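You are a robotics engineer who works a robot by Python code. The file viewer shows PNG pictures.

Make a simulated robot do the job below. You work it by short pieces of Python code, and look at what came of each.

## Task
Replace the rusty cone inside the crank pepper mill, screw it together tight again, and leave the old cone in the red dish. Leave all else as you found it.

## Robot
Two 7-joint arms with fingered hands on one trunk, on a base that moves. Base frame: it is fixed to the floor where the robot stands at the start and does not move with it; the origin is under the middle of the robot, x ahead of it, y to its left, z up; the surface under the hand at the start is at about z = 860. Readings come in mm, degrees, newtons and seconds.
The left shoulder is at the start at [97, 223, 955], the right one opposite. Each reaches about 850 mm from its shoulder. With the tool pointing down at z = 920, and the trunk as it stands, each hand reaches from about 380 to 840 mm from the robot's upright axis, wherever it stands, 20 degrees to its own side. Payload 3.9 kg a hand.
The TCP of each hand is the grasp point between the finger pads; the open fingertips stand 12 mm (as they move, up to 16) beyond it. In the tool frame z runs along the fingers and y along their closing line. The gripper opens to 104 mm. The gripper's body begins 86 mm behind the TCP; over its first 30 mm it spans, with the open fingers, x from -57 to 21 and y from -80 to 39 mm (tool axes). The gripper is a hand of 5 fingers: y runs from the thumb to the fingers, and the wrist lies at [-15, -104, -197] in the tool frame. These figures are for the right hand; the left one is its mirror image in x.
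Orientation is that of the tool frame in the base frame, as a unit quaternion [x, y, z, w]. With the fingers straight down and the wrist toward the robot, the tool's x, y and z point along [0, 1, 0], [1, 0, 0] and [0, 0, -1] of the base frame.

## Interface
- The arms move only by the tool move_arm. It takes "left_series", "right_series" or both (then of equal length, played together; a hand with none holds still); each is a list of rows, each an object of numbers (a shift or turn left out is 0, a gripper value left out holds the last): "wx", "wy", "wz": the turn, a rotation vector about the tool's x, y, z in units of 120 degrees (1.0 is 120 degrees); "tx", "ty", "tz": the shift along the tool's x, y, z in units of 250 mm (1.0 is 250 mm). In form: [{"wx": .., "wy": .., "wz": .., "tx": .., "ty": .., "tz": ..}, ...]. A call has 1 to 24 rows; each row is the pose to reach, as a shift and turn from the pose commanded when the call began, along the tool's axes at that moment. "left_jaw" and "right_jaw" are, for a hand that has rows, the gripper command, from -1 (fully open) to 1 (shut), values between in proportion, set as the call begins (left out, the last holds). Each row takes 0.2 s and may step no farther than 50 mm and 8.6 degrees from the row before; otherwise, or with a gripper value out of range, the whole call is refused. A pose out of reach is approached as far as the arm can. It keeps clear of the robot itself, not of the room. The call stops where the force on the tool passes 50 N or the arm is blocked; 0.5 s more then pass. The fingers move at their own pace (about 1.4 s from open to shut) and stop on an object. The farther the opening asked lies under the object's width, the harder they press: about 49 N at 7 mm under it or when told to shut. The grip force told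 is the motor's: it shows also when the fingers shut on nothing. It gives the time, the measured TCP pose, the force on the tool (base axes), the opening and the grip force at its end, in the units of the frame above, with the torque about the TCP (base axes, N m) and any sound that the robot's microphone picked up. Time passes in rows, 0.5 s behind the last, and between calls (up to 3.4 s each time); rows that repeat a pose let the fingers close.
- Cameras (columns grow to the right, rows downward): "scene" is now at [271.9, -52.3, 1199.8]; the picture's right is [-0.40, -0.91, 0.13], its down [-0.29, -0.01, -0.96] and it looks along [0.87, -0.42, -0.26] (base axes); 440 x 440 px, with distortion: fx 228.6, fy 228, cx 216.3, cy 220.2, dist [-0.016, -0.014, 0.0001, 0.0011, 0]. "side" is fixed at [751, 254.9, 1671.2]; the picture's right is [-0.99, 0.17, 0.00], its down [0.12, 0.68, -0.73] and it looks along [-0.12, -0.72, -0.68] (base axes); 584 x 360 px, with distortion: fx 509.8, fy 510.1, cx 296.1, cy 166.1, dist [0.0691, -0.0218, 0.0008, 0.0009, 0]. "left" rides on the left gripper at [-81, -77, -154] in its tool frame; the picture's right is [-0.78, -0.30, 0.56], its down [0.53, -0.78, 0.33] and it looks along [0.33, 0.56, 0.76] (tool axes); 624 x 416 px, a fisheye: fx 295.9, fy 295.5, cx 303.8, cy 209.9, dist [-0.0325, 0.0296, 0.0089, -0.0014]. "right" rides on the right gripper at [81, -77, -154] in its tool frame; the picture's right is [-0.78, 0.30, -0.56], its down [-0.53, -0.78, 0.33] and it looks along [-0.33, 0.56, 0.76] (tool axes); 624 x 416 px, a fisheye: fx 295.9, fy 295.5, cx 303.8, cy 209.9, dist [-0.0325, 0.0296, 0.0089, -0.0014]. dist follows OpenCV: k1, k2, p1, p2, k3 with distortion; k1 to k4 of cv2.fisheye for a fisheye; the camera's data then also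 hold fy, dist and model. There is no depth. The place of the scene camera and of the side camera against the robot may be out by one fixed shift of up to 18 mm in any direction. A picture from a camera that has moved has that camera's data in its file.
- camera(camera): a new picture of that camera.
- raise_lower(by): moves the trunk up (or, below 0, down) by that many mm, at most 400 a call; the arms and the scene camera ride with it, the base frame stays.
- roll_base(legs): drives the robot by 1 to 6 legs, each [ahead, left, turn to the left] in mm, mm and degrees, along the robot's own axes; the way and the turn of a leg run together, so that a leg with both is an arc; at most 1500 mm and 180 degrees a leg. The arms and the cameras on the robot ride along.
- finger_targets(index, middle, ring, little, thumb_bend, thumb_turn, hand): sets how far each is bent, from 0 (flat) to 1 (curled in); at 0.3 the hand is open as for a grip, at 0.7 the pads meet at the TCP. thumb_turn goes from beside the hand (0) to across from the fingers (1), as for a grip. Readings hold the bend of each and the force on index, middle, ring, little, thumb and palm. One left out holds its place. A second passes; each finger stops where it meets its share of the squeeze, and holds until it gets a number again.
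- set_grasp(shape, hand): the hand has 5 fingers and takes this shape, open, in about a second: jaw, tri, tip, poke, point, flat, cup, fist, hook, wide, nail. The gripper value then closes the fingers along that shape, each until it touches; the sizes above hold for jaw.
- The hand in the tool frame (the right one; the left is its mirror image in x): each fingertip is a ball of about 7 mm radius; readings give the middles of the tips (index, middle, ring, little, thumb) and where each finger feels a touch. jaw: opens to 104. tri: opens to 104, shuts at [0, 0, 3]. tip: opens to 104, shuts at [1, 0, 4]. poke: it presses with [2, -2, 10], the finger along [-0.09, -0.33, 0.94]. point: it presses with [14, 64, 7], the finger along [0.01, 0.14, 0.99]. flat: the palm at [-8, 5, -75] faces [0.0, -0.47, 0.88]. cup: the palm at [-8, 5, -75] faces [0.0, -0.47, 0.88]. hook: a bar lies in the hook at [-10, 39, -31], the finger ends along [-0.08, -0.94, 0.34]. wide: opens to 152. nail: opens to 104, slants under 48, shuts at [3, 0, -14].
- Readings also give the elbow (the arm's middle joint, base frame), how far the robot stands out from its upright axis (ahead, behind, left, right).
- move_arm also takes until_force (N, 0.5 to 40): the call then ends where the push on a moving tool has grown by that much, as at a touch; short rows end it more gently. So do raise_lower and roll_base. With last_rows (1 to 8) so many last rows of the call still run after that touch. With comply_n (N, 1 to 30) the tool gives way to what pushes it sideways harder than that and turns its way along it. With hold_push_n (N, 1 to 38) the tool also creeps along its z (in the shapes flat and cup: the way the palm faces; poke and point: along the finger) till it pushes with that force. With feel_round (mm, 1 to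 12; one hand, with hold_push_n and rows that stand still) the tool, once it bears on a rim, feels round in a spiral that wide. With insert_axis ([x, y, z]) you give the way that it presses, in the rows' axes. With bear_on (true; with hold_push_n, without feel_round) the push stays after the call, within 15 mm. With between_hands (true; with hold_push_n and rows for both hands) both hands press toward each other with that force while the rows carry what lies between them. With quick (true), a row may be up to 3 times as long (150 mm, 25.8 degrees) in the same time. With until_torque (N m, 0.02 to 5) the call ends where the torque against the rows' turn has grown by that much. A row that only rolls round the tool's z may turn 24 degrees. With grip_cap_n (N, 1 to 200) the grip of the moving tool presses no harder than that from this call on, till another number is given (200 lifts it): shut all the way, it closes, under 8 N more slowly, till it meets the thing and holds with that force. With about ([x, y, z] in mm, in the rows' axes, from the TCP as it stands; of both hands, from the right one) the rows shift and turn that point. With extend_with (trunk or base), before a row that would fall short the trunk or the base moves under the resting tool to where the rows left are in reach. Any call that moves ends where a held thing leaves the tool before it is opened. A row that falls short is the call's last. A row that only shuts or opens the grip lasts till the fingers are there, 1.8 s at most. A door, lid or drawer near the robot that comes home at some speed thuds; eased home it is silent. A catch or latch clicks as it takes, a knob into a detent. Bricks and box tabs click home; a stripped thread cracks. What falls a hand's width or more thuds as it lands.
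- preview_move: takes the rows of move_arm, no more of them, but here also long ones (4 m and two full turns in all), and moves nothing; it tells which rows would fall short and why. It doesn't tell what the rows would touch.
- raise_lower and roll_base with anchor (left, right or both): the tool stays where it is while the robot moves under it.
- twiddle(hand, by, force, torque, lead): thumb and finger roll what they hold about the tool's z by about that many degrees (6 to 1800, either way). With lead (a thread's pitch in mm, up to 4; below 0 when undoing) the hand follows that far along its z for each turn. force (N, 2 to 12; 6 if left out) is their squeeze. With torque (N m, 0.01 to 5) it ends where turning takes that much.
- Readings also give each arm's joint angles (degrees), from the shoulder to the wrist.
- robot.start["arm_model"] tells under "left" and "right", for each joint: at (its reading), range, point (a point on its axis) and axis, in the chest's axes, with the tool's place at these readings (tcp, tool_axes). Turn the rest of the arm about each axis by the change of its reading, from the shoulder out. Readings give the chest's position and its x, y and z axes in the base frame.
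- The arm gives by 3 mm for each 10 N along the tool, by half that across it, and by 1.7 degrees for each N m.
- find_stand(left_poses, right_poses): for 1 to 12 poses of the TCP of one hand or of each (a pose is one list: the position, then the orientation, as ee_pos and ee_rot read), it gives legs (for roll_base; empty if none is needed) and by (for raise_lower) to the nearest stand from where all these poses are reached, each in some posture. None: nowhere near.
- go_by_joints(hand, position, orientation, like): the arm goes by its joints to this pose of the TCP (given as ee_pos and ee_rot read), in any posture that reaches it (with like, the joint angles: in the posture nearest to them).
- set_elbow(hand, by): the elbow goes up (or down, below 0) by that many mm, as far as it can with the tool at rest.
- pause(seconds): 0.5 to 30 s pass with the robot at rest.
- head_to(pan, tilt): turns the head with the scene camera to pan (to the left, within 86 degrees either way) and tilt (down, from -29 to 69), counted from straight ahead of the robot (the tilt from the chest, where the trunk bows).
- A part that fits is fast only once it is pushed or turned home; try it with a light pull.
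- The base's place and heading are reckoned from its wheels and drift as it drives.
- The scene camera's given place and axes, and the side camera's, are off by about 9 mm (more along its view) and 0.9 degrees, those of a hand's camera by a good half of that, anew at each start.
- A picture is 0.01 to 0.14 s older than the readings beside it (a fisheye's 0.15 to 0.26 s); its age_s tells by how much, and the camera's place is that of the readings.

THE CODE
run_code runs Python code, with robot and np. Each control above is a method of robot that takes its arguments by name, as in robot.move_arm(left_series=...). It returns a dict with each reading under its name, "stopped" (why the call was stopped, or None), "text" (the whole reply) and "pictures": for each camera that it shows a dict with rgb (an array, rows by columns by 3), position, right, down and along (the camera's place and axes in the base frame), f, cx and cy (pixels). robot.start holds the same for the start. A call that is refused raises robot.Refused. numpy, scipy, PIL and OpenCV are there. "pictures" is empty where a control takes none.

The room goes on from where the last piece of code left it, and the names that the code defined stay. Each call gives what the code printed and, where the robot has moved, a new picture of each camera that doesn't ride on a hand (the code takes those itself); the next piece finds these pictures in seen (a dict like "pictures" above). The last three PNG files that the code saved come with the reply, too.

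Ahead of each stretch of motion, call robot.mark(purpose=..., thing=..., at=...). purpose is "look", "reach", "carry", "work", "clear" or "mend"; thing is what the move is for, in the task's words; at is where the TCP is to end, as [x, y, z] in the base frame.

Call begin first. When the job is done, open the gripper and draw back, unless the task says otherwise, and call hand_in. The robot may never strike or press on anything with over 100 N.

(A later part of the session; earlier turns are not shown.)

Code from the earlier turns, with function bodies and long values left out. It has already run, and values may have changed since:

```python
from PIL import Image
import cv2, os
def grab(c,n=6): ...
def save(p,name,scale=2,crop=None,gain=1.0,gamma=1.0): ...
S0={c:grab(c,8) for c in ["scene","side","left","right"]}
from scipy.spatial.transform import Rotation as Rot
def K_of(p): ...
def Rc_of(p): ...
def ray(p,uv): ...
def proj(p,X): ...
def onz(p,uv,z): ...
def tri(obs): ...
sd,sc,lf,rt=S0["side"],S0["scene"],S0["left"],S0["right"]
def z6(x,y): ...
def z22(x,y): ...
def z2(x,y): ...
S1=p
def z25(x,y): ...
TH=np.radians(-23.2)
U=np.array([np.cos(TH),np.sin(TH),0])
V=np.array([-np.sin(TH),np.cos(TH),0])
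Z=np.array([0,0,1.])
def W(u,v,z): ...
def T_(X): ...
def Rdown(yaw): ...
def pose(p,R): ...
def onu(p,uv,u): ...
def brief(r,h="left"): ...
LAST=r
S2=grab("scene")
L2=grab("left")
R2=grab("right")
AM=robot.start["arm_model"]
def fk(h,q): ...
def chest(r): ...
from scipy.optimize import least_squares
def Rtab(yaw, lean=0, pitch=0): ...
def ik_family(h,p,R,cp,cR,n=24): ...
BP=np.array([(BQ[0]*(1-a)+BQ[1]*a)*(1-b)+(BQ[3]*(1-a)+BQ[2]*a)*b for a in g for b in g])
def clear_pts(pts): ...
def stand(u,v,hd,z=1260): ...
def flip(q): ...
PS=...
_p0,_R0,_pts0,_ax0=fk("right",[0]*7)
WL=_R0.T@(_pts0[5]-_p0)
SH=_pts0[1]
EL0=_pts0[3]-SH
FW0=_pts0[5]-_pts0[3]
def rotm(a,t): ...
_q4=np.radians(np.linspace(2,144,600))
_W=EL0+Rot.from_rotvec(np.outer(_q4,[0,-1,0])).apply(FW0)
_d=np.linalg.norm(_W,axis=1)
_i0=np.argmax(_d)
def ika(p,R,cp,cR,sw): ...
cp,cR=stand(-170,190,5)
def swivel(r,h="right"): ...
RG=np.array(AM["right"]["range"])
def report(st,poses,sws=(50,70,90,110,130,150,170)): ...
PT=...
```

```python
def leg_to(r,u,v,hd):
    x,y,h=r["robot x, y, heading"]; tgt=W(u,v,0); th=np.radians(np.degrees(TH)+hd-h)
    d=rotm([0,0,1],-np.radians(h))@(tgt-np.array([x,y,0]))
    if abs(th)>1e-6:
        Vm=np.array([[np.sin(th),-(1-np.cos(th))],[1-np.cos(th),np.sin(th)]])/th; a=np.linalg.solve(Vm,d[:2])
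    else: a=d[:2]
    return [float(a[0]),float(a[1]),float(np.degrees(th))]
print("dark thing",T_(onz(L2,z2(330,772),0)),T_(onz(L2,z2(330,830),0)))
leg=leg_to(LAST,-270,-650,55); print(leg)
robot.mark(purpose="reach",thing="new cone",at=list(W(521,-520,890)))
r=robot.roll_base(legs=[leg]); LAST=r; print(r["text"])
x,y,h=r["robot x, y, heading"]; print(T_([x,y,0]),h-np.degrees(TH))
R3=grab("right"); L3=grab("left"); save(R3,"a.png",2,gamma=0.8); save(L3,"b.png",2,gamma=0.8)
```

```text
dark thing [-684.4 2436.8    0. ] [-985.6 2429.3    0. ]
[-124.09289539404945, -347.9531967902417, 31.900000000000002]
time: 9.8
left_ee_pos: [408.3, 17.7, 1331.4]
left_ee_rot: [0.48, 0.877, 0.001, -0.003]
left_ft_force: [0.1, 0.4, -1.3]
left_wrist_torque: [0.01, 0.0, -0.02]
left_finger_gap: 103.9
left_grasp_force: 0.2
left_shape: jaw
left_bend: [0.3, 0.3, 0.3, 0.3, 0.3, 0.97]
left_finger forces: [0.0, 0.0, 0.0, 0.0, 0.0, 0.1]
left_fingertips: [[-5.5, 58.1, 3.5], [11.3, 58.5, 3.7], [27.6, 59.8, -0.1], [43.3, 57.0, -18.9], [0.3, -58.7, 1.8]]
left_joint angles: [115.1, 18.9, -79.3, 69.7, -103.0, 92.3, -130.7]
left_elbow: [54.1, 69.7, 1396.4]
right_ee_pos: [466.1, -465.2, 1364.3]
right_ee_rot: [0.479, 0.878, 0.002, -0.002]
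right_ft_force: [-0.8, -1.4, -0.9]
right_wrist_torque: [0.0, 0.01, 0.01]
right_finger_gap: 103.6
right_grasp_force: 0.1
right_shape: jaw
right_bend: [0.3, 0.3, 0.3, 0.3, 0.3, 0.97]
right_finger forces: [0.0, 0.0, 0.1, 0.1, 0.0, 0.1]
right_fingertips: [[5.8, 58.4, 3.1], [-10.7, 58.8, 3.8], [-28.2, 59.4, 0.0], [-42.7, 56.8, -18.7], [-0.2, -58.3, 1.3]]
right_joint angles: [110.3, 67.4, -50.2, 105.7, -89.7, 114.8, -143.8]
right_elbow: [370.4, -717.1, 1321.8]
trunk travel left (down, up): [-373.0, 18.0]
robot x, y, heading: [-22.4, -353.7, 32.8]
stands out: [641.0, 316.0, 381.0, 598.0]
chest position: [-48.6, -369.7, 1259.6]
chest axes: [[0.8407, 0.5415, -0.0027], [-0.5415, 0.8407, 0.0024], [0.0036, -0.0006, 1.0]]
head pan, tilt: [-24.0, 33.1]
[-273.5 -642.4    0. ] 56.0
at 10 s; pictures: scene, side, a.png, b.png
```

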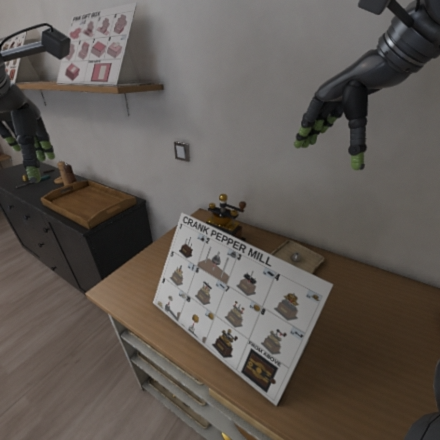

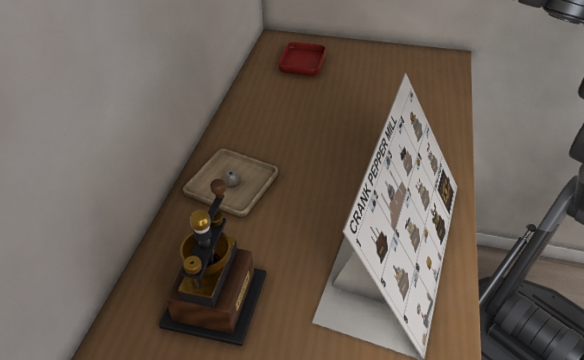

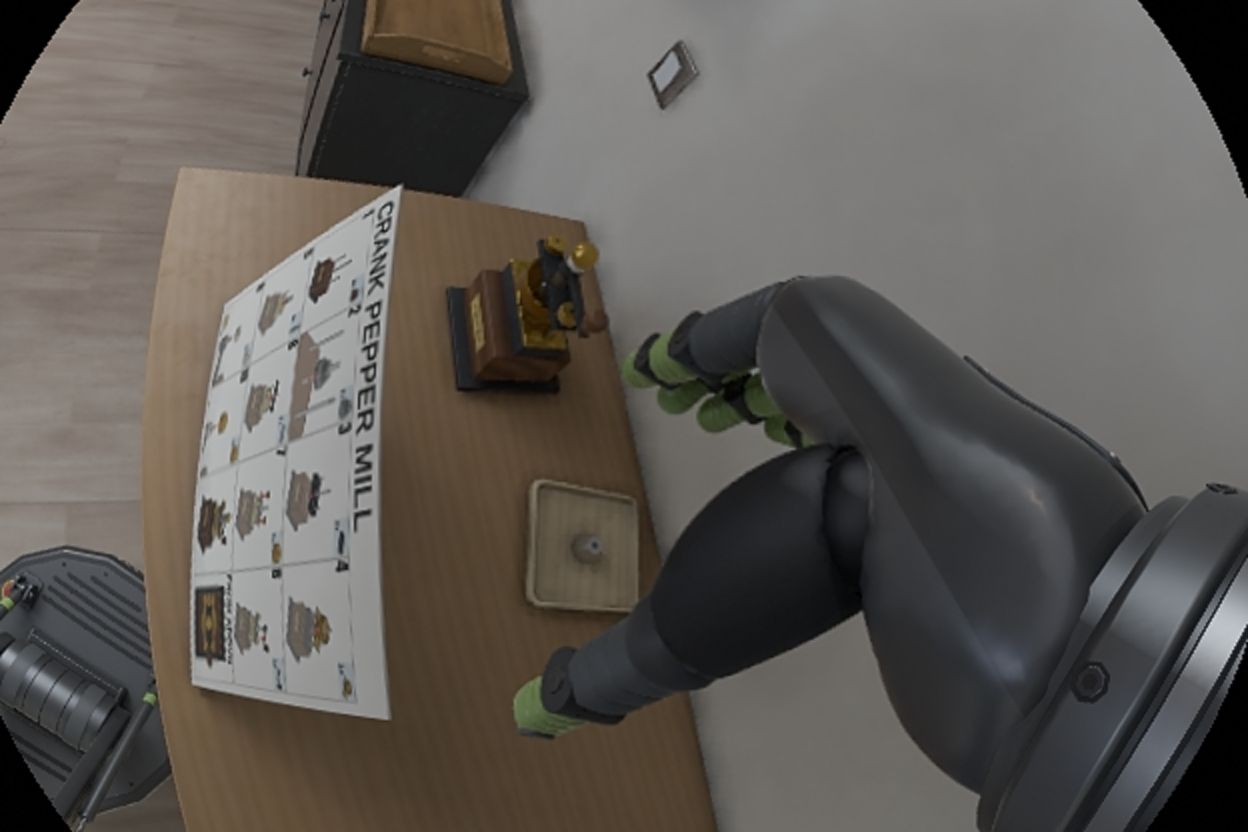

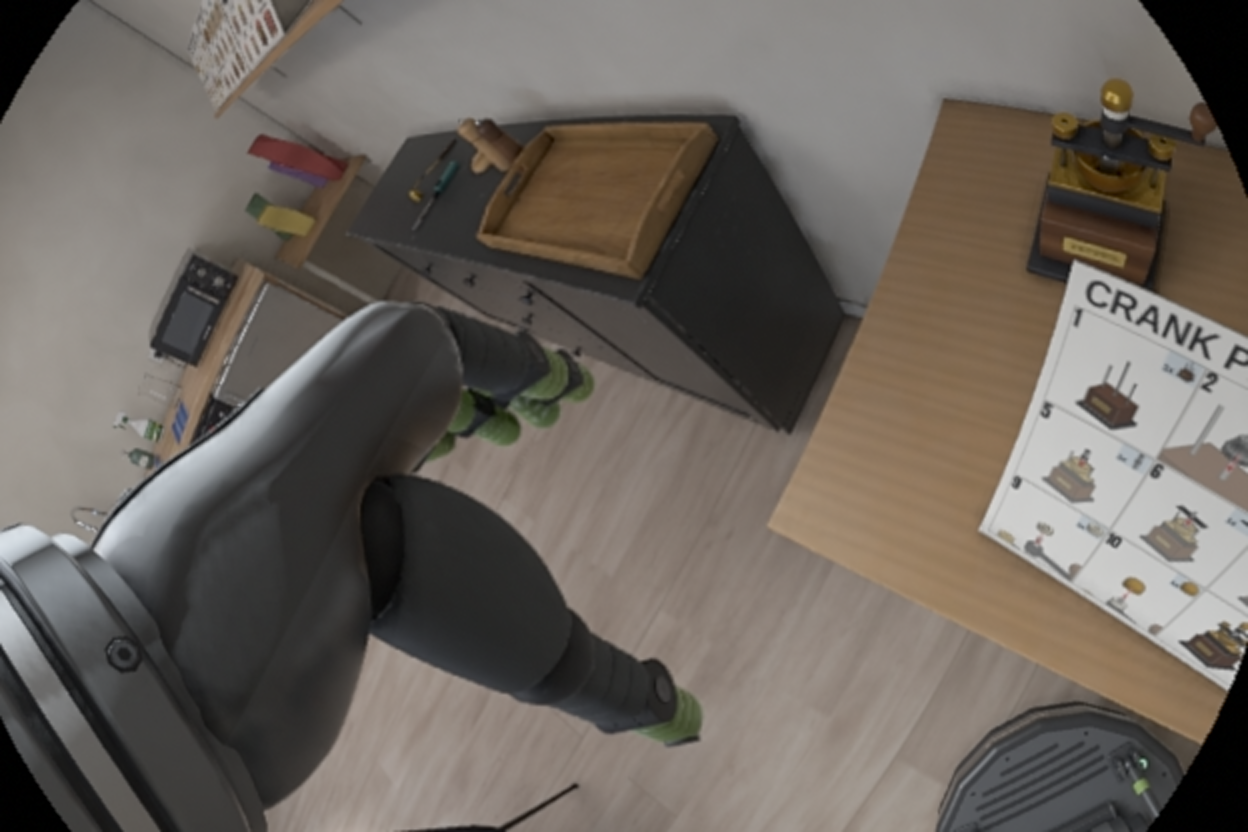

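```python
print("thin thing",T_(onz(L3,z2(577,787),0)),T_(onz(L3,z2(500,828),0)))
X,e=tri([(R3,z2(595,545)),(R2,z2(618,405)),(L2,z2(1192,145)),(sd,z6(544,198))]); print(T_(X),e)
cp,cR=chest(LAST); q0=np.array(LAST["right_joint angles"])
HP=np.array([[0,0,0],[6,66,10],[-50,66,-10],[0,-68,10],[81,-77,-154],[100,-95,-175],[-58,40,-90],[24,40,-90]],float)
def simj(qa,qb,n=13):
    pa=cp+cR@fk("right",qa)[0]; pb=cp+cR@fk("right",qb)[0]
    for s in np.linspace(0,1,n):
        q=qa+(qb-qa)*s; p,R,pts,_=fk("right",q); p=cp+cR@p; R=cR@R; H=T_(p+HP@R.T)
        t=np.clip((p-pa)@(pb-pa)/((pb-pa)@(pb-pa)),0,1); dev=np.linalg.norm(p-pa-t*(pb-pa))
        print("%.2f"%s,T_(p),"dev",int(dev),"maxu",int(H[:,0].max()),"minz",int(H[:,2].min()),"board",int(np.min(np.linalg.norm(H[:,None]-BP[None],axis=2))),int(clear_pts(cp+pts@cR.T)),"j6",int(q[5]))
for tg,sw in [((W(420,-640,1050),Rtab(30)),110),((W(380,-700,1100),Rtab(30,0,-30)),120)]:
    q1=flip(ika(*tg,cp,cR,sw)[0]); print(q1,tg[1][:,2]); simj(q0,q1)
```

```text
thin thing [-972.7  438.5    0. ] [-1328.3   586.7     0. ]
[ 518.8 -517.3  908. ] [array([0.5, 0.9]), array([ 0.8, -0.9]), array([-1.2,  1.5]), array([ 1.2, -0.6])]
[-19.2  73.1  32.4 102.2  58.7 -72.4  29.4] [ 0.  0. -1.]
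0.00 [ 216.9 -553.5 1365.6] dev 0 maxu 295 minz 1355 board 220 242 j6 114
0.08 [ 167.  -499.1 1363.1] dev 73 maxu 265 minz 1350 board 218 229 j6 99
0.17 [ 121.7 -466.5 1389.4] dev 131 maxu 234 minz 1348 board 215 218 j6 83
0.25 [ 103.1 -452.6 1438.3] dev 168 maxu 222 minz 1374 board 249 211 j6 67
0.33 [ 124.7 -450.9 1492.8] dev 187 maxu 300 minz 1393 board 260 207 j6 52
0.42 [ 186.7 -456.  1531.3] dev 194 maxu 365 minz 1417 board 284 203 j6 36
0.50 [ 276.  -465.1 1535.7] dev 200 maxu 398 minz 1390 board 309 196 j6 21
0.58 [ 371.3 -478.2 1497.7] dev 216 maxu 407 minz 1303 board 259 191 j6 5
0.67 [ 450.6 -497.2 1421.3] dev 238 maxu 486 minz 1239 board 196 188 j6 -10
0.75 [ 497.7 -523.4 1320.4] dev 223 maxu 516 minz 1208 board 144 186 j6 -25
0.83 [ 505.4 -557.1 1213.7] dev 171 maxu 541 minz 1171 board 115 186 j6 -41
0.92 [ 476.4 -596.9 1119.2] dev 92 maxu 545 minz 1086 board 115 188 j6 -56
1.00 [ 420.1 -640.6 1050. ] dev 0 maxu 502 minz 1039 board 129 191 j6 -72
[-44.5  46.3  62.9 127.3  43.5 -52.   26.5] [ 0.5  0.1 -0.9]
0.00 [ 216.9 -553.5 1365.6] dev 0 maxu 295 minz 1355 board 220 242 j6 114
0.08 [ 154.7 -494.7 1355.7] dev 86 maxu 251 minz 1345 board 211 220 j6 100
0.17 [  92.1 -463.2 1369.2] dev 154 maxu 205 minz 1332 board 206 198 j6 86
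0.25 [  51.7 -454.9 1405.4] dev 196 maxu 169 minz 1345 board 234 178 j6 73
0.33 [  49.5 -460.8 1452.6] dev 210 maxu 236 minz 1362 board 244 162 j6 59
0.42 [  89.3 -472.5 1492. ] dev 196 maxu 296 minz 1378 board 265 145 j6 45
0.50 [ 161.8 -485.8 1505.5] dev 164 maxu 330 minz 1376 board 273 134 j6 31
0.58 [ 248.7 -501.3 1482.9] dev 132 maxu 331 minz 1285 board 200 129 j6 17
0.67 [ 329.3 -522.6 1425.2] dev 130 maxu 378 minz 1212 board 131 130 j6 3
0.75 [ 387.6 -553.2 1342.9] dev 141 maxu 423 minz 1171 board 75 136 j6 -10
0.83 [ 414.9 -594.2 1251.6] dev 119 maxu 425 minz 1162 board 39 148 j6 -24
0.92 [ 410.7 -644.4 1166.7] dev 69 maxu 457 minz 1111 board 57 160 j6 -38
1.00 [ 379.9 -700.2 1099.7] dev 0 maxu 450 minz 1057 board 92 177 j6 -52
at 10 s; pictures: none, as the robot has not moved
```

```python
def simq(qa,qb,n=21):
    pa=cp+cR@fk("right",qa)[0]; pb=cp+cR@fk("right",qb)[0]; o=[]
    for s in np.linspace(0,1,n):
        q=qa+(qb-qa)*s; p,R,pts,_=fk("right",q); p=cp+cR@p; R=cR@R; H=T_(p+HP@R.T)
        t=np.clip((p-pa)@(pb-pa)/((pb-pa)@(pb-pa)),0,1); dev=np.linalg.norm(p-pa-t*(pb-pa))
        o.append([dev,H[:,0].max(),-np.min(np.linalg.norm(H[:,None]-BP[None],axis=2)),-clear_pts(cp+pts@cR.T)])
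    return np.max(o,0)
for P_ in [(440,-600,1000),(440,-560,1020),(400,-600,1020),(420,-560,1080),(460,-560,980)]:
  for yaw in (25,45):
    for sw in (90,110,130):
        q1=flip(ika(W(*P_),Rtab(yaw),cp,cR,sw)[0]); print(P_,yaw,sw,np.round(q1),simq(q0,q1))
```

```text
(440, -600, 1000) 25 90 [ 15.  84. -21.  95.  58. -57.  47.] [ 227.4  553.4  -94.6 -166.5]
(440, -600, 1000) 25 110 [  5.  70.   3.  95.  49. -70.  37.] [ 247.9  564.  -101.2 -155.1]
(440, -600, 1000) 25 130 [ 10.  56.  13.  95.  39. -80.  26.] [ 267.   572.  -107.8 -132.2]
(440, -600, 1000) 45 90 [ -0.  85.  -5.  90.  75. -49.  15.] [ 233.8  556.9 -106.9 -191.4]
(440, -600, 1000) 45 110 [  2.  71.   8.  90.  65. -63.   9.] [ 257.7  567.1 -108.4 -173.8]
(440, -600, 1000) 45 130 [  8.  58.  17.  90.  54. -75.   2.] [ 279.4  576.3 -111.2 -149.3]
(440, -560, 1020) 25 90 [ 64.  82. -68.  93.  59. -60.  50.] [ 243.1  548.5 -101.7 -163. ]
(440, -560, 1020) 25 110 [ 25.  71. -15.  93.  49. -72.  40.] [ 257.5  561.6 -109.1 -147.4]
(440, -560, 1020) 25 130 [ 21.  57.   2.  93.  38. -83.  29.] [ 273.6  569.7 -115.1 -124.8]
(440, -560, 1020) 45 90 [ 57.  83. -61.  89.  75. -51.  20.] [ 246.   549.6 -108.2 -184.6]
(440, -560, 1020) 45 110 [ 21.  72. -10.  89.  64. -65.  14.] [ 263.4  563.7 -112.8 -169.7]
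(440, -560, 1020) 45 130 [ 20.  58.   6.  89.  53. -77.   6.] [ 283.7  573.2 -115.6 -144.3]
(400, -600, 1020) 25 90 [-27.  86.  22. 106.  56. -62.  53.] [ 204.8  518.5  -78.  -147.4]
(400, -600, 1020) 25 110 [ -4.  71.  12. 106.  49. -75.  42.] [ 228.2  524.8  -81.9 -140.4]
(400, -600, 1020) 25 130 [  5.  56.  17. 106.  39. -87.  31.] [ 245.   532.3  -87.9 -123.3]
(400, -600, 1020) 45 90 [-48.  85.  44. 101.  72. -52.  23.] [ 210.6  521.1  -82.8 -174. ]
(400, -600, 1020) 45 110 [-10.  71.  20. 101.  63. -67.  16.] [ 236.   526.6  -82.5 -165.6]
(400, -600, 1020) 45 130 [  3.  57.  22. 101.  54. -80.   8.] [ 256.3  535.4  -86.2 -142.5]
(420, -560, 1080) 25 90 [ 106.   84. -104.   99.   64.  -66.   51.] [ 240.8  529.1 -135.7 -187.7]
(420, -560, 1080) 25 110 [ 32.  75. -17.  99.  54. -80.  43.] [ 254.6  542.3 -137.3 -168.2]
(420, -560, 1080) 25 130 [ 27.  60.   1.  99.  42. -91.  32.] [ 271.7  549.3 -144.7 -139.3]
(420, -560, 1080) 45 90 [ 114.   86. -113.   94.   78.  -57.   23.] [ 246.6  529.8 -135.4 -205.8]
(420, -560, 1080) 45 110 [ 25.  76. -10.  94.  67. -71.  18.] [ 260.2  544.1 -134.3 -188.1]
(420, -560, 1080) 45 130 [ 24.  62.   6.  94.  56. -85.  11.] [ 280.5  552.2 -139.9 -160.6]
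(460, -560, 980) 25 90 [ 53.  78. -60.  87.  57. -55.  48.] [ 251.7  568.6 -100.4 -158.2]
(460, -560, 980) 25 110 [ 25.  67. -18.  87.  47. -67.  38.] [ 266.7  581.5 -108.7 -143.9]
(460, -560, 980) 25 130 [ 21.  54.   1.  87.  37. -76.  27.] [ 282.5  590.4 -115.9 -120.9]
(460, -560, 980) 45 90 [ 48.  79. -55.  82.  74. -47.  15.] [ 255.4  570.7 -115.2 -179. ]
(460, -560, 980) 45 110 [ 23.  69. -14.  82.  63. -60.   9.] [ 273.6  584.4 -118.6 -162.9]
(460, -560, 980) 45 130 [ 20.  56.   4.  82.  52. -71.   1.] [ 293.4  594.7 -121.1 -138.1]
at 10 s; pictures: none, as the robot has not moved
```

```python
q1=flip(ika(W(430,-560,1070),Rtab(30),cp,cR,110)[0])
for s in (0.4,0.5,0.7,0.75):
    qm=q0+(q1-q0)*s; print(s,np.round(qm),simq(q0,qm),simq(qm,q1))
qm=q0+(q1-q0)*0.45
print(np.round(qm),simq(q0,qm),simq(qm,q1))
def gj(q):
    p,R,_,_=fk("right",q); p=cp+cR@p; u,s,vt=np.linalg.svd(cR@R); R=u@vt
    return robot.go_by_joints(hand="right",position=[float(x) for x in p],orientation=[float(x) for x in Rot.from_matrix(R).as_quat()],like=[float(x) for x in q])
robot.mark(purpose="reach",thing="new cone",at=list(W(430,-560,1070)))
r=gj(qm); brief(r,"right"); LAST=r
```

```text
0.4 [ 78.  70. -36. 102. -31.  39. -72.] [  94.   342.9 -220.2 -215.4] [ 206.6  551.7 -133.7 -171.6]
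0.5 [ 70.  71. -33. 101. -17.  20. -54.] [ 144.7  389.1 -220.5 -212.2] [ 155.7  552.3 -133.7 -171.6]
0.7 [ 54.  72. -26.  99.  13. -18. -18.] [ 221.5  495.4 -189.8 -193.3] [  60.1  552.4 -133.7 -171.6]
0.75 [ 50.  73. -24.  98.  20. -28.  -9.] [ 230.   510.9 -160.8 -189.2] [  41.8  552.3 -133.7 -171.6]
[ 74.  71. -35. 101. -24.  29. -63.] [ 118.7  372.2 -220.3 -214.4] [ 181.7  552.3 -133.7 -171.6]
Traceback (most recent call last):
  File "code16", line 11, in <module>
    r=gj(qm); brief(r,"right"); LAST=r
  File "code16", line 9, in gj
    return robot.go_by_joints(hand="right",position=[float(x) for x in p],orientation=[float(x) for x in Rot.from_matrix(R).as_quat()],like=[float(x) for x in q])
           ~~~~~~~~~~~~~~~~~~^^^^^^^^^^^^^^^^^^^^^^^^^^^^^^^^^^^^^^^^^^^^^^^^^^^^^^^^^^^^^^^^^^^^^^^^^^^^^^^^^^^^^^^^^^^^^^^^^^^^^^^^^^^^^^^^^^^^^^^^^^^^^^^^^^^^^
Refused: it found no way there; nothing moved
at 10 s; pictures: scene, side
```

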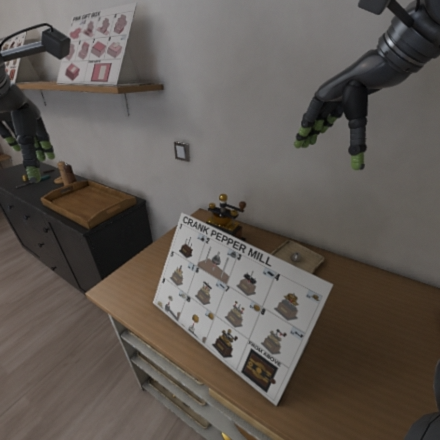

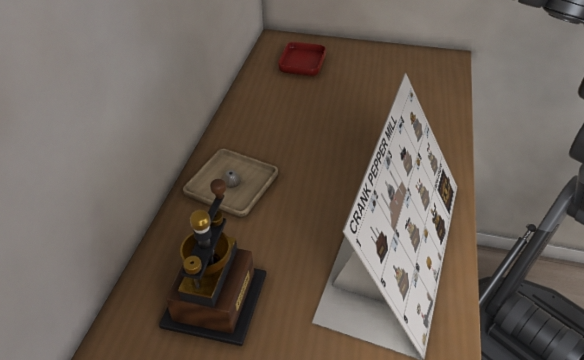

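```python
def trygj(q):
    try:
        r=gj(q); brief(r,"right"); return r
    except robot.Refused as e:
        print("refused",e); return None
qh=flip(ika(W(370,-640,1270),Rtab(30,0,-20),cp,cR,130)[0]); print(qh,simq(q0,qh))
p,R,_,_=fk("right",qm); print(T_(cp+cR@p),(cR@R))
robot.mark(purpose="reach",thing="new cone",at=list(W(370,-640,1270)))
r=trygj(qh)
if r: LAST=r; print(r["text"])
```

```text
[ -9.1  77.   54.6 118.1  60.  -91.3  32.9] [ 283.1  470.3 -167.4 -217.3]
[ 205.8 -432.1 1562.5] [[ 1.   0.2 -0.2]
 [-0.1  0.9  0.5]
 [ 0.2 -0.5  0.9]]
t 15.9 stopped: None
  ee_pos [570.0, -606.2, 1270.6];  ee_rot [0.653, 0.737, 0.131, 0.115];  ft_force [0.5, 0.1, 0.0];  wrist_torque [-0.02, -0.02, 0.03];  finger_gap 103.7;  grasp_force 0.0;  finger forces [0.1, 0.0, 0.0, 0.0, 0.1, 0.1];  joint angles [-5.8, 76.6, 52.8, 118.2, 59.7, -92.6, 32.4];  elbow [280.8, -802.2, 1198.0];
time: 15.9
left_ee_pos: [406.9, 19.0, 1330.5]
left_ee_rot: [0.48, 0.877, 0.0, -0.002]
left_ft_force: [-0.2, -0.2, 0.9]
left_wrist_torque: [0.01, 0.04, 0.03]
left_finger_gap: 103.9
left_grasp_force: 0.0
left_shape: jaw
left_bend: [0.3, 0.3, 0.3, 0.3, 0.3, 0.97]
left_finger forces: [0.0, 0.0, 0.1, 0.1, 0.0, 0.0]
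left_fingertips: [[-5.5, 58.1, 3.5], [11.3, 58.5, 3.7], [27.6, 59.8, -0.1], [43.3, 57.0, -18.9], [0.3, -58.7, 1.8]]
left_joint angles: [115.0, 18.9, -79.0, 69.6, -103.2, 92.5, -130.9]
left_elbow: [54.2, 71.6, 1396.5]
right_ee_pos: [570.0, -606.2, 1270.6]
right_ee_rot: [0.653, 0.737, 0.131, 0.115]
right_ft_force: [0.5, 0.1, 0.0]
right_wrist_torque: [-0.02, -0.02, 0.03]
right_finger_gap: 103.7
right_grasp_force: 0.0
right_shape: jaw
right_bend: [0.3, 0.3, 0.3, 0.3, 0.3, 0.97]
right_finger forces: [0.1, 0.0, 0.0, 0.0, 0.1, 0.1]
right_fingertips: [[5.8, 58.4, 3.1], [-10.7, 58.8, 3.8], [-28.2, 59.4, 0.0], [-42.7, 56.8, -18.7], [-0.2, -58.3, 1.3]]
right_joint angles: [-5.8, 76.6, 52.8, 118.2, 59.7, -92.6, 32.4]
right_elbow: [280.8, -802.2, 1198.0]
trunk travel left (down, up): [-373.0, 18.0]
robot x, y, heading: [-22.4, -353.7, 32.8]
stands out: [641.0, 317.0, 382.0, 613.0]
chest position: [-49.7, -370.1, 1259.3]
chest axes: [[0.8406, 0.5416, -0.0027], [-0.5416, 0.8406, 0.0018], [0.0032, -0.0001, 1.0]]
head pan, tilt: [-24.0, 33.1]
at 16 s; pictures: scene, side
```

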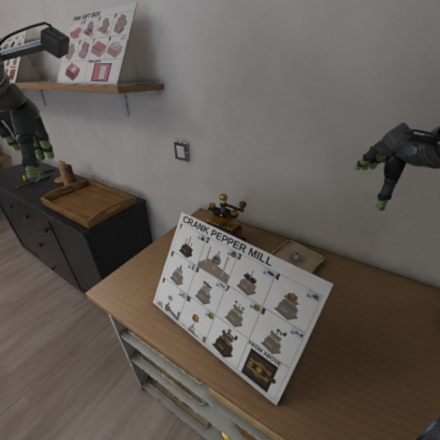

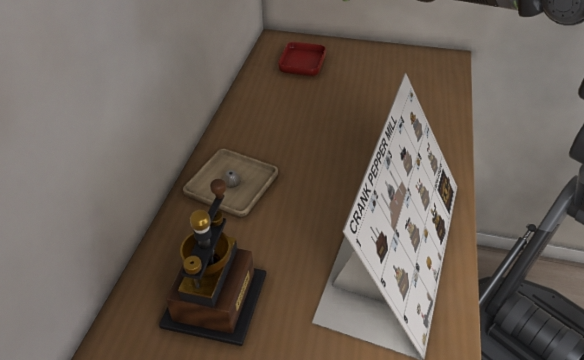

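```python
from scipy.spatial.transform import Slerp
def cur(h="right",r=None):
    r=r or LAST
    return np.array(r[h+"_ee_pos"],float),Rot.from_quat(r[h+"_ee_rot"]).as_matrix()
def rows_for(ways,h="right",v=35,w=6.5,n=None,ease=True,start=None):
    p0,R0=start or cur(h); P=[p0]; Rs=[R0]
    for p,R in ways:
        P.append(np.array(p,float)); Rs.append(Rs[-1] if R is None else R)
    seg=[max(np.linalg.norm(P[i+1]-P[i])/v,np.degrees(Rot.from_matrix(Rs[i].T@Rs[i+1]).magnitude())/w,1e-3) for i in range(len(P)-1)]
    S=np.r_[0,np.cumsum(seg)]; tot=S[-1]
    N=n or int(np.ceil(tot+(1.2 if ease and tot>2 else 0)))
    N=max(N,1); wt=np.ones(N)
    if ease and N>=4: wt[0]=0.55; wt[-1]=0.4; wt[-2]=0.85
    ss=np.cumsum(wt)/wt.sum()*tot; sl=Slerp(S,Rot.from_matrix(np.array(Rs))); rows=[]
    for s in ss:
        s=min(s,tot); p=np.array([np.interp(s,S,[q[k] for q in P]) for k in range(3)]); R=sl(s).as_matrix()
        t=R0.T@(p-p0)/250; wv=Rot.from_matrix(R0.T@R).as_rotvec(degrees=True)/120
        rows.append(dict(tx=float(t[0]),ty=float(t[1]),tz=float(t[2]),wx=float(wv[0]),wy=float(wv[1]),wz=float(wv[2])))
    return rows
def st(r=None,h="right"):
    r=r or LAST; p,R=cur(h,r); y=R[:,1]
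    print("t %.1f"%r["time"],"stop:",r["stopped"],"| tcp",T_(p),"F",np.array(r[h+"_ft_force"])@np.c_[U,V,Z],"M",r[h+"_wrist_torque"],"gap",r[h+"_finger_gap"],"grip",r[h+"_grasp_force"],"ff",r[h+"_finger forces"])
    if h=="right":
        cp,cR=chest(r); pts=cp+fk(h,r[h+"_joint angles"])[2]@cR.T
        print("   q",r[h+"_joint angles"],"sw %.0f"%swivel(r),"board %.0f"%clear_pts(pts),"elbow",T_(r[h+"_elbow"]),"chestz",r["chest position"][2])
    known=("time","left_","right_","trunk travel","robot x","stands out","chest ","head pan")
    for l in r["text"].split("\n"):
        if l and (not l.startswith(known) or "touch" in l.split(":")[0]): print("   >>",l)
def mv(ways,v=35,w=6.5,n=None,jaw=None,hold=0,ease=True,quiet=False,**kw):
    global LAST
    rows=rows_for(ways,"right",v,w,n,ease); rows+= [rows[-1]]*hold
    a=dict(right_series=rows,**kw)
    if jaw is not None: a["right_jaw"]=float(jaw)
    r=robot.move_arm(**a); LAST=r
    if not quiet: st(r)
    return r
def jawfor(gap,full=104.): return float(np.clip(1-2*gap/full,-1,1))
robot.mark(purpose="reach",thing="new cone",at=list(W(505,-525,990)))
LAST=robot.set_grasp(shape="tip",hand="right"); print(LAST["right_fingertips"],LAST["right_bend"])
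r=mv([(W(450,-570,1130),Rtab(28,0,-6)),(W(505,-525,990),Rtab(25))],jaw=jawfor(56))
print(LAST["right_fingertips"],LAST["right_bend"])
R4=grab("right"); SD4=grab("side"); save(R4,"a.png",2,gamma=0.8); save(SD4,"b.png",4,(150,20,400,230),gamma=0.8)
```

```text
[[-0.2, 57.4, 1.9], [-8.9, -2.4, -46.4], [-25.1, -6.9, -52.8], [-35.8, -8.9, -55.2], [-0.2, -58.3, 1.3]] [0.31, 0.92, 0.94, 0.92, 0.33, 0.97]
t 19.7 stop: None | tcp [ 505.6 -526.6  988.7] F [ 0.5 -0.2  0.7] M [0.03, 0.01, 0.02] gap 55.7 grip 0.1 ff [0.0, 0.0, 0.0, 0.0, 0.0, 0.1]
   q [-60.8, 120.3, 25.7, 71.0, 87.9, -30.3, 49.6] sw 50 board 190 elbow [ 234.5 -783.8 1329.8] chestz 1261.1
   >> right joints allow a turn about the tool's z of: [50.0, -10.0]
[[0.2, 35.2, 4.5], [-9.6, -3.4, -47.1], [-24.8, -7.2, -55.9], [-36.3, -7.0, -62.4], [-0.2, -35.9, 2.7]] [0.48, 0.93, 0.95, 0.96, 0.49, 1.0]
at 20 s; pictures: scene, side, a.png, b.png
```

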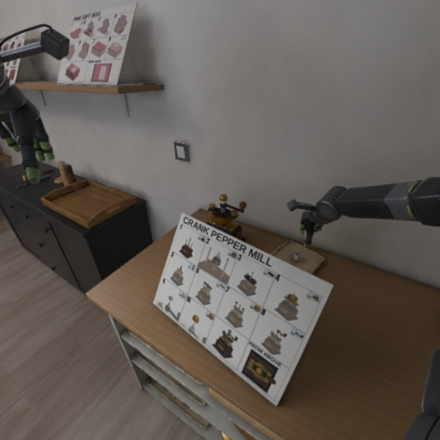

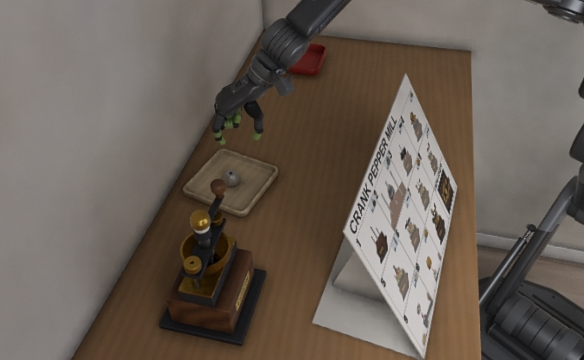

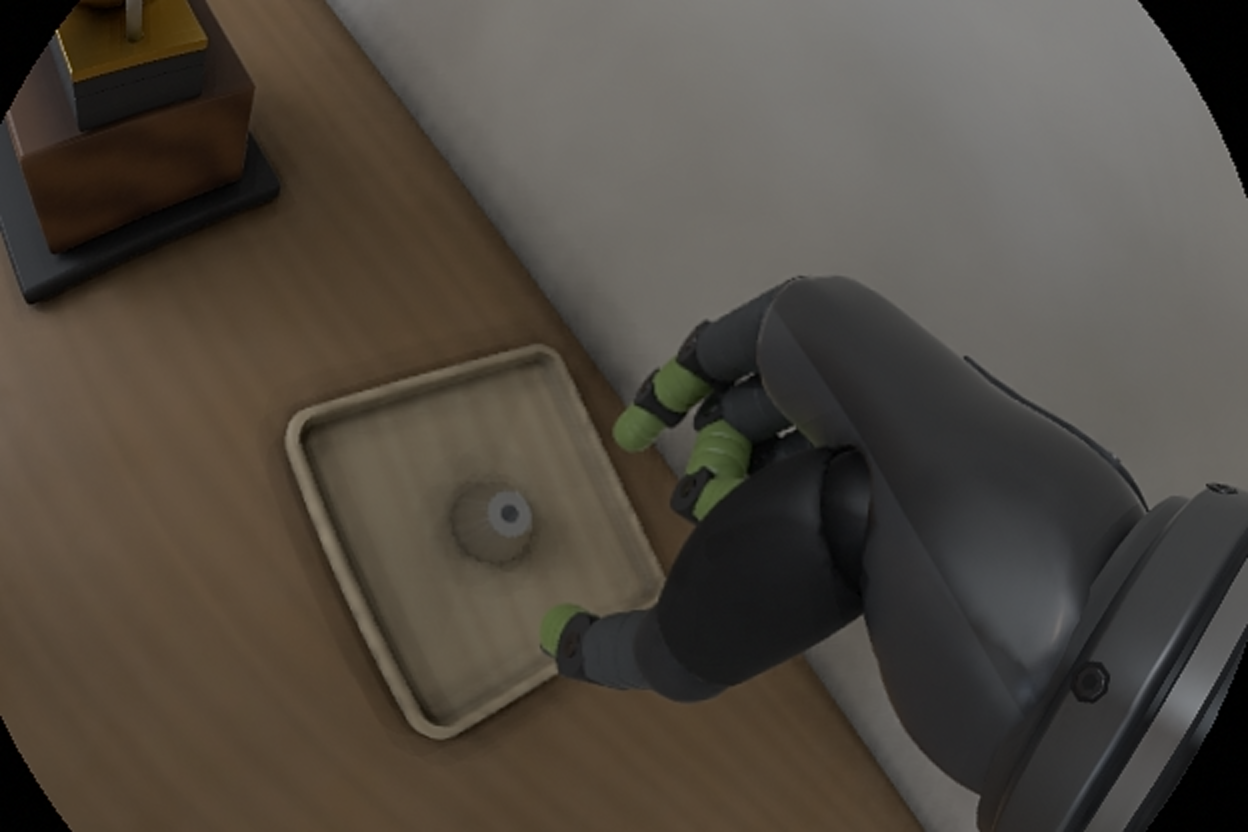

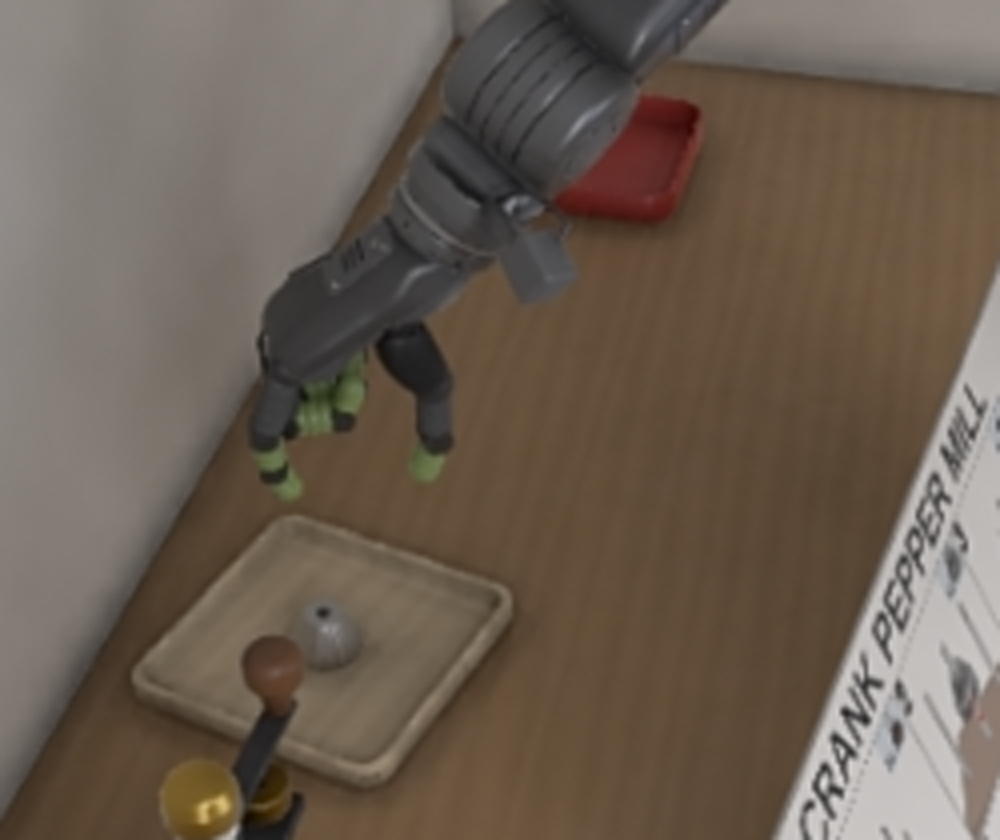

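```python
def snap(c="right",n=6):
    p=grab(c,n); p["tcp"],p["R"]=cur("right"); p["tips"]=np.array(LAST["right_fingertips"]); p["t"]=LAST["time"]; return p
R4["tcp"],R4["R"]=cur(); R4["tips"]=np.array(LAST["right_fingertips"])
print("cam in tool",R4["R"].T@(R4["position"]-R4["tcp"])); np.set_printoptions(precision=4); print(R4["R"].T@Rc_of(R4)); np.set_printoptions(precision=1)
def view(p,name,crop,scale,pts=(),lines=(),gamma=0.7,gain=1.0,grid=True):
    a=np.asarray(p["rgb"]).astype(np.float32); a=255*np.clip(a*gain/255,0,1)**gamma
    x0,y0,x1,y1=[int(c) for c in crop]; x0=max(x0,0); y0=max(y0,0); a=a[y0:y1,x0:x1]
    a=np.clip(cv2.resize(a,None,fx=scale,fy=scale,interpolation=cv2.INTER_CUBIC),0,255).astype(np.uint8).copy()
    f=lambda uv:((np.array(uv,float)-[x0,y0]+.5)*scale-.5)
    if grid:
        step=10 if scale>=4 else 20
        for x in range((x0//step+1)*step,x1,step):
            X=int(f([x,0])[0]); cv2.line(a,(X,0),(X,8),(255,255,0),1); cv2.putText(a,str(x),(X-12,20),0,0.4,(255,255,0),1)
        for y in range((y0//step+1)*step,y1,step):
            Y=int(f([0,y])[1]); cv2.line(a,(0,Y),(8,Y),(255,255,0),1); cv2.putText(a,str(y),(10,Y+4),0,0.4,(255,255,0),1)
    for uv in pts:
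        c=f(uv); cv2.drawMarker(a,(int(round(c[0])),int(round(c[1]))),(255,0,0),cv2.MARKER_CROSS,9,1)
    for L in lines:
        cv2.polylines(a,[np.round(f(L)*16).astype(np.int32)],False,(0,255,255),1,cv2.LINE_AA,4)
    Image.fromarray(a).save(name)
def circ(c,r,n=48,ax=(U,V)):
    t=np.linspace(0,2*np.pi,n); return np.array(c)+r*(np.cos(t)[:,None]*ax[0]+np.sin(t)[:,None]*ax[1])
def ball(p,c,r):
    d=c-p["position"]; d/=np.linalg.norm(d); a=np.cross(d,[0,0.3,1.]); a/=np.linalg.norm(a); return proj(p,circ(c,r,ax=(a,np.cross(d,a))))
tw=R4["tcp"]+R4["tips"]@R4["R"].T
view(R4,"a.png",(210,190,350,350),7,lines=[ball(R4,tw[0],7),ball(R4,tw[4],7)],gamma=0.6)
view(SD4,"b.png",(200,110,280,200),10,lines=[ball(SD4,tw[0],7),ball(SD4,tw[4],7)])
view(R3,"c.png",(255,230,330,315),10)
```

```text
cam in tool [  81.6  -77.1 -153.9]
[[-0.7763 -0.535  -0.3333]
 [ 0.2963 -0.7764  0.5563]
 [-0.5564  0.3331  0.7612]]
at 20 s; pictures: a.png, b.png, c.png
```

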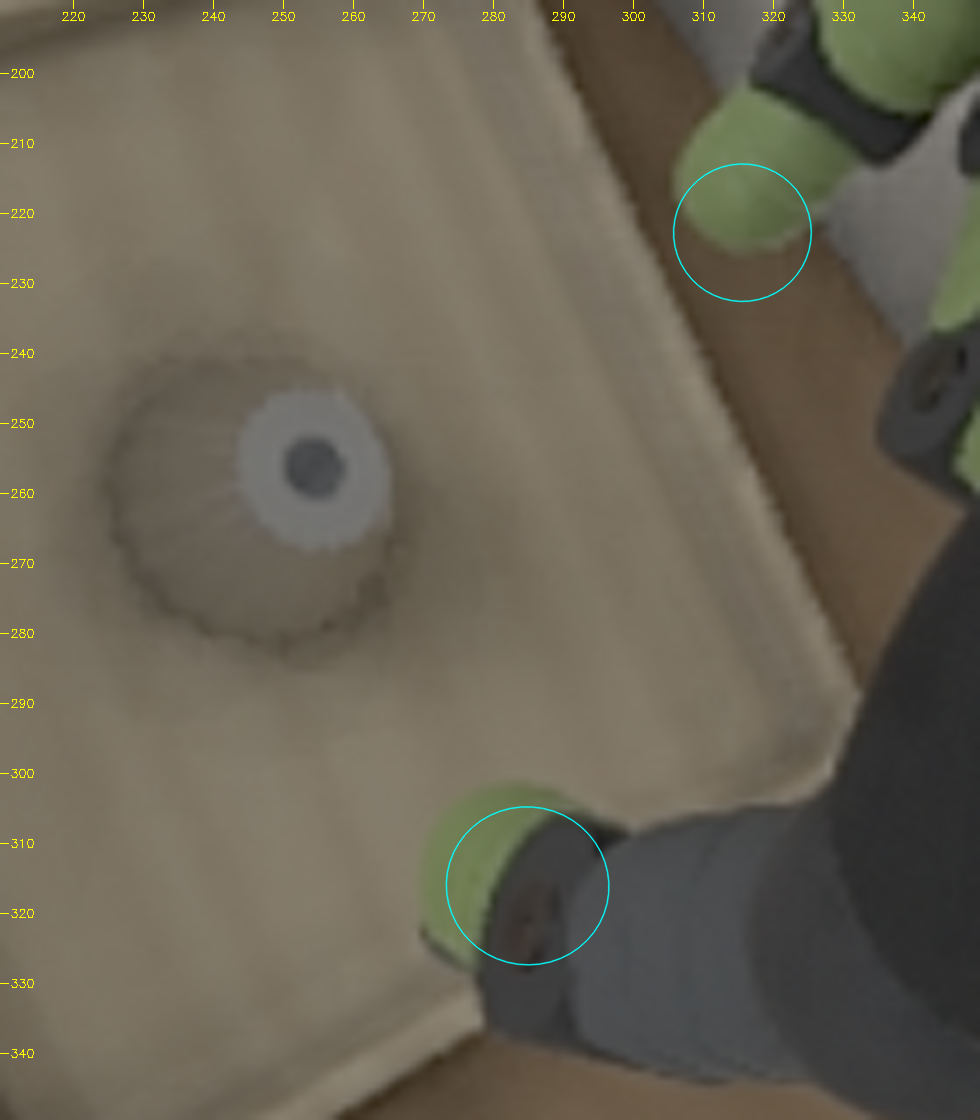

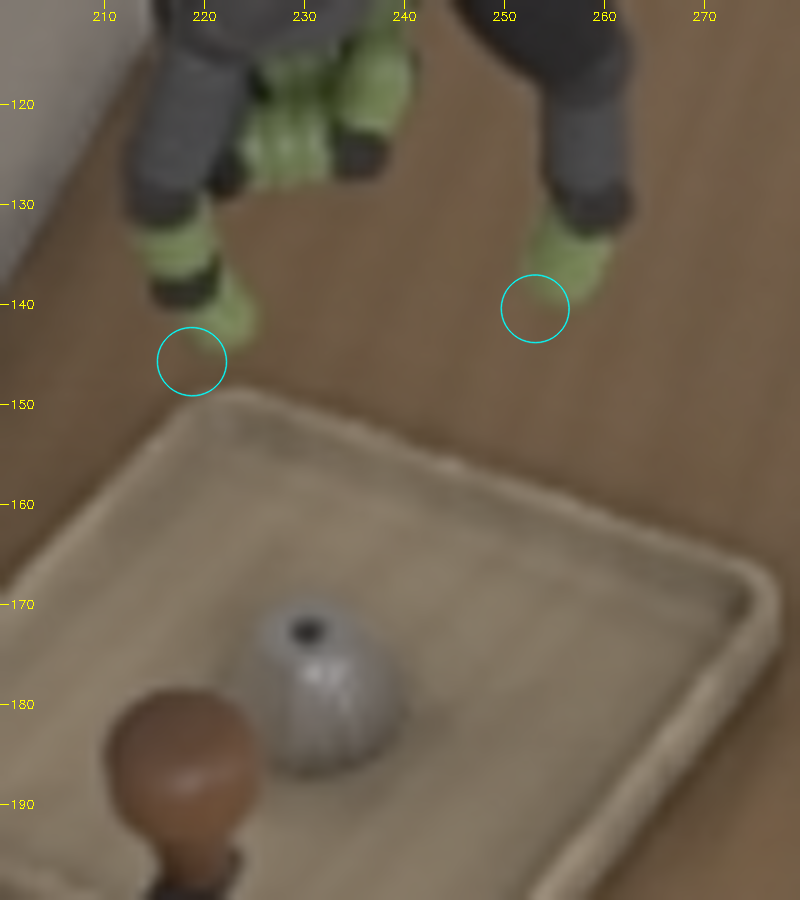

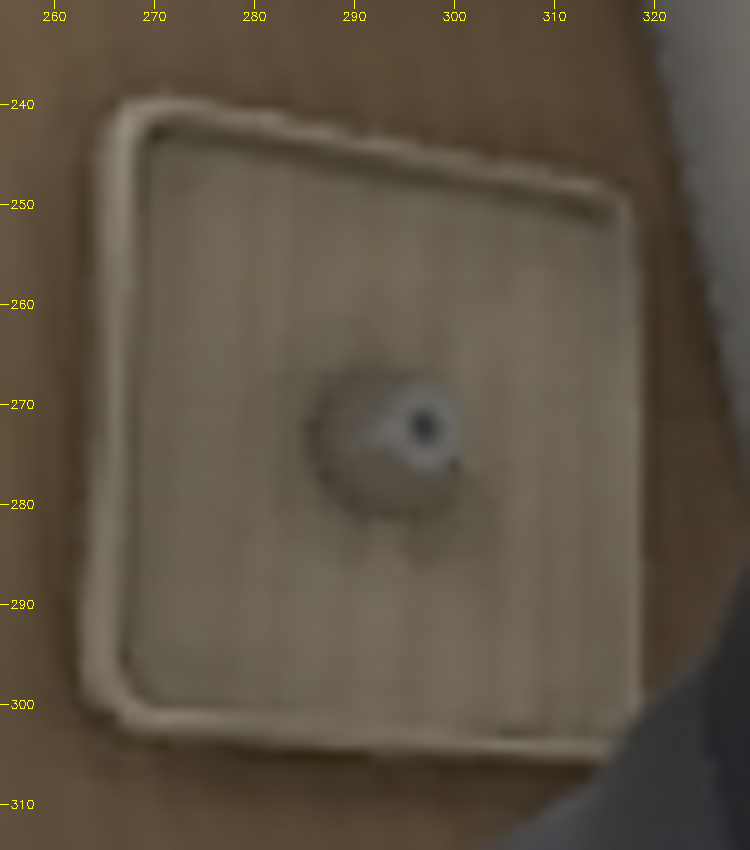

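```python
CAL={"right":np.zeros(6),"side":np.zeros(6),"left":np.zeros(6),"scene":np.zeros(6)}
def adj(p,c):
    q=dict(p); R=Rc_of(p); q["position"]=np.array(p["position"],float)+R@c[:3]; R2_=R@Rot.from_rotvec(c[3:],degrees=True).as_matrix()
    q["right"],q["down"],q["along"]=R2_[:,0],R2_[:,1],R2_[:,2]; return q
def fit1(x):
    a=adj(R4,x[:6]); b=adj(R3,x[:6]); s=adj(SD4,x[6:12]); C=x[12:15]
    return np.r_[x[:3]/3,x[3:6]/.35,x[6:9]/8,x[9:12]/.6,
      (proj(a,tw[0])-[316,215.7])/1.5,(proj(a,tw[4])-[282.5,314])/1.5,(proj(s,tw[0])-[221.8,141.2])/.6,(proj(s,tw[4])-[256,136.3])/.6,
      (proj(a,C)-[254.4,256.4])/.3,(proj(b,C)-[297,272.2])/.5,(proj(s,C)-[230.4,172.8])/.3]
o=least_squares(fit1,np.r_[np.zeros(12),W(519,-517,905)]); print(o.x[:6],o.x[6:12],T_(o.x[12:15]),o.fun[12:],np.sqrt(np.diag(np.linalg.inv(o.jac.T@o.jac)))[12:])
CAL["right"]=o.x[:6]; CAL["side"]=o.x[6:12]; Cn=o.x[12:15]
a=adj(R4,CAL["right"]); s=adj(SD4,CAL["side"])
prof=[(0,7.8),(0,3),(-16,15.5),(-26,15.5)]
view(a,"a.png",(215,230,280,295),14,lines=[proj(a,circ(Cn+Z*h,r_)) for h,r_ in prof],gamma=0.8,gain=1.6)
view(s,"b.png",(215,160,250,195),24,lines=[proj(s,circ(Cn+Z*h,r_)) for h,r_ in prof])
view(S0["right"],"c.png",(255,55,355,125),10)
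```

```text
[ 0.5  3.6  3.8 -0.   0.  -0.1] [-2.1  2.8 -0.9 -0.3 -0.2 -0.2] [ 528.9 -515.8  891.6] [-0.7  1.4  0.5 -0.9 -0.1  0.2  0.  -0.3  0.1  0.   0.  -0.2  0.   0.1] [1.  1.2 2.2]
at 20 s; pictures: a.png, b.png, c.png
```

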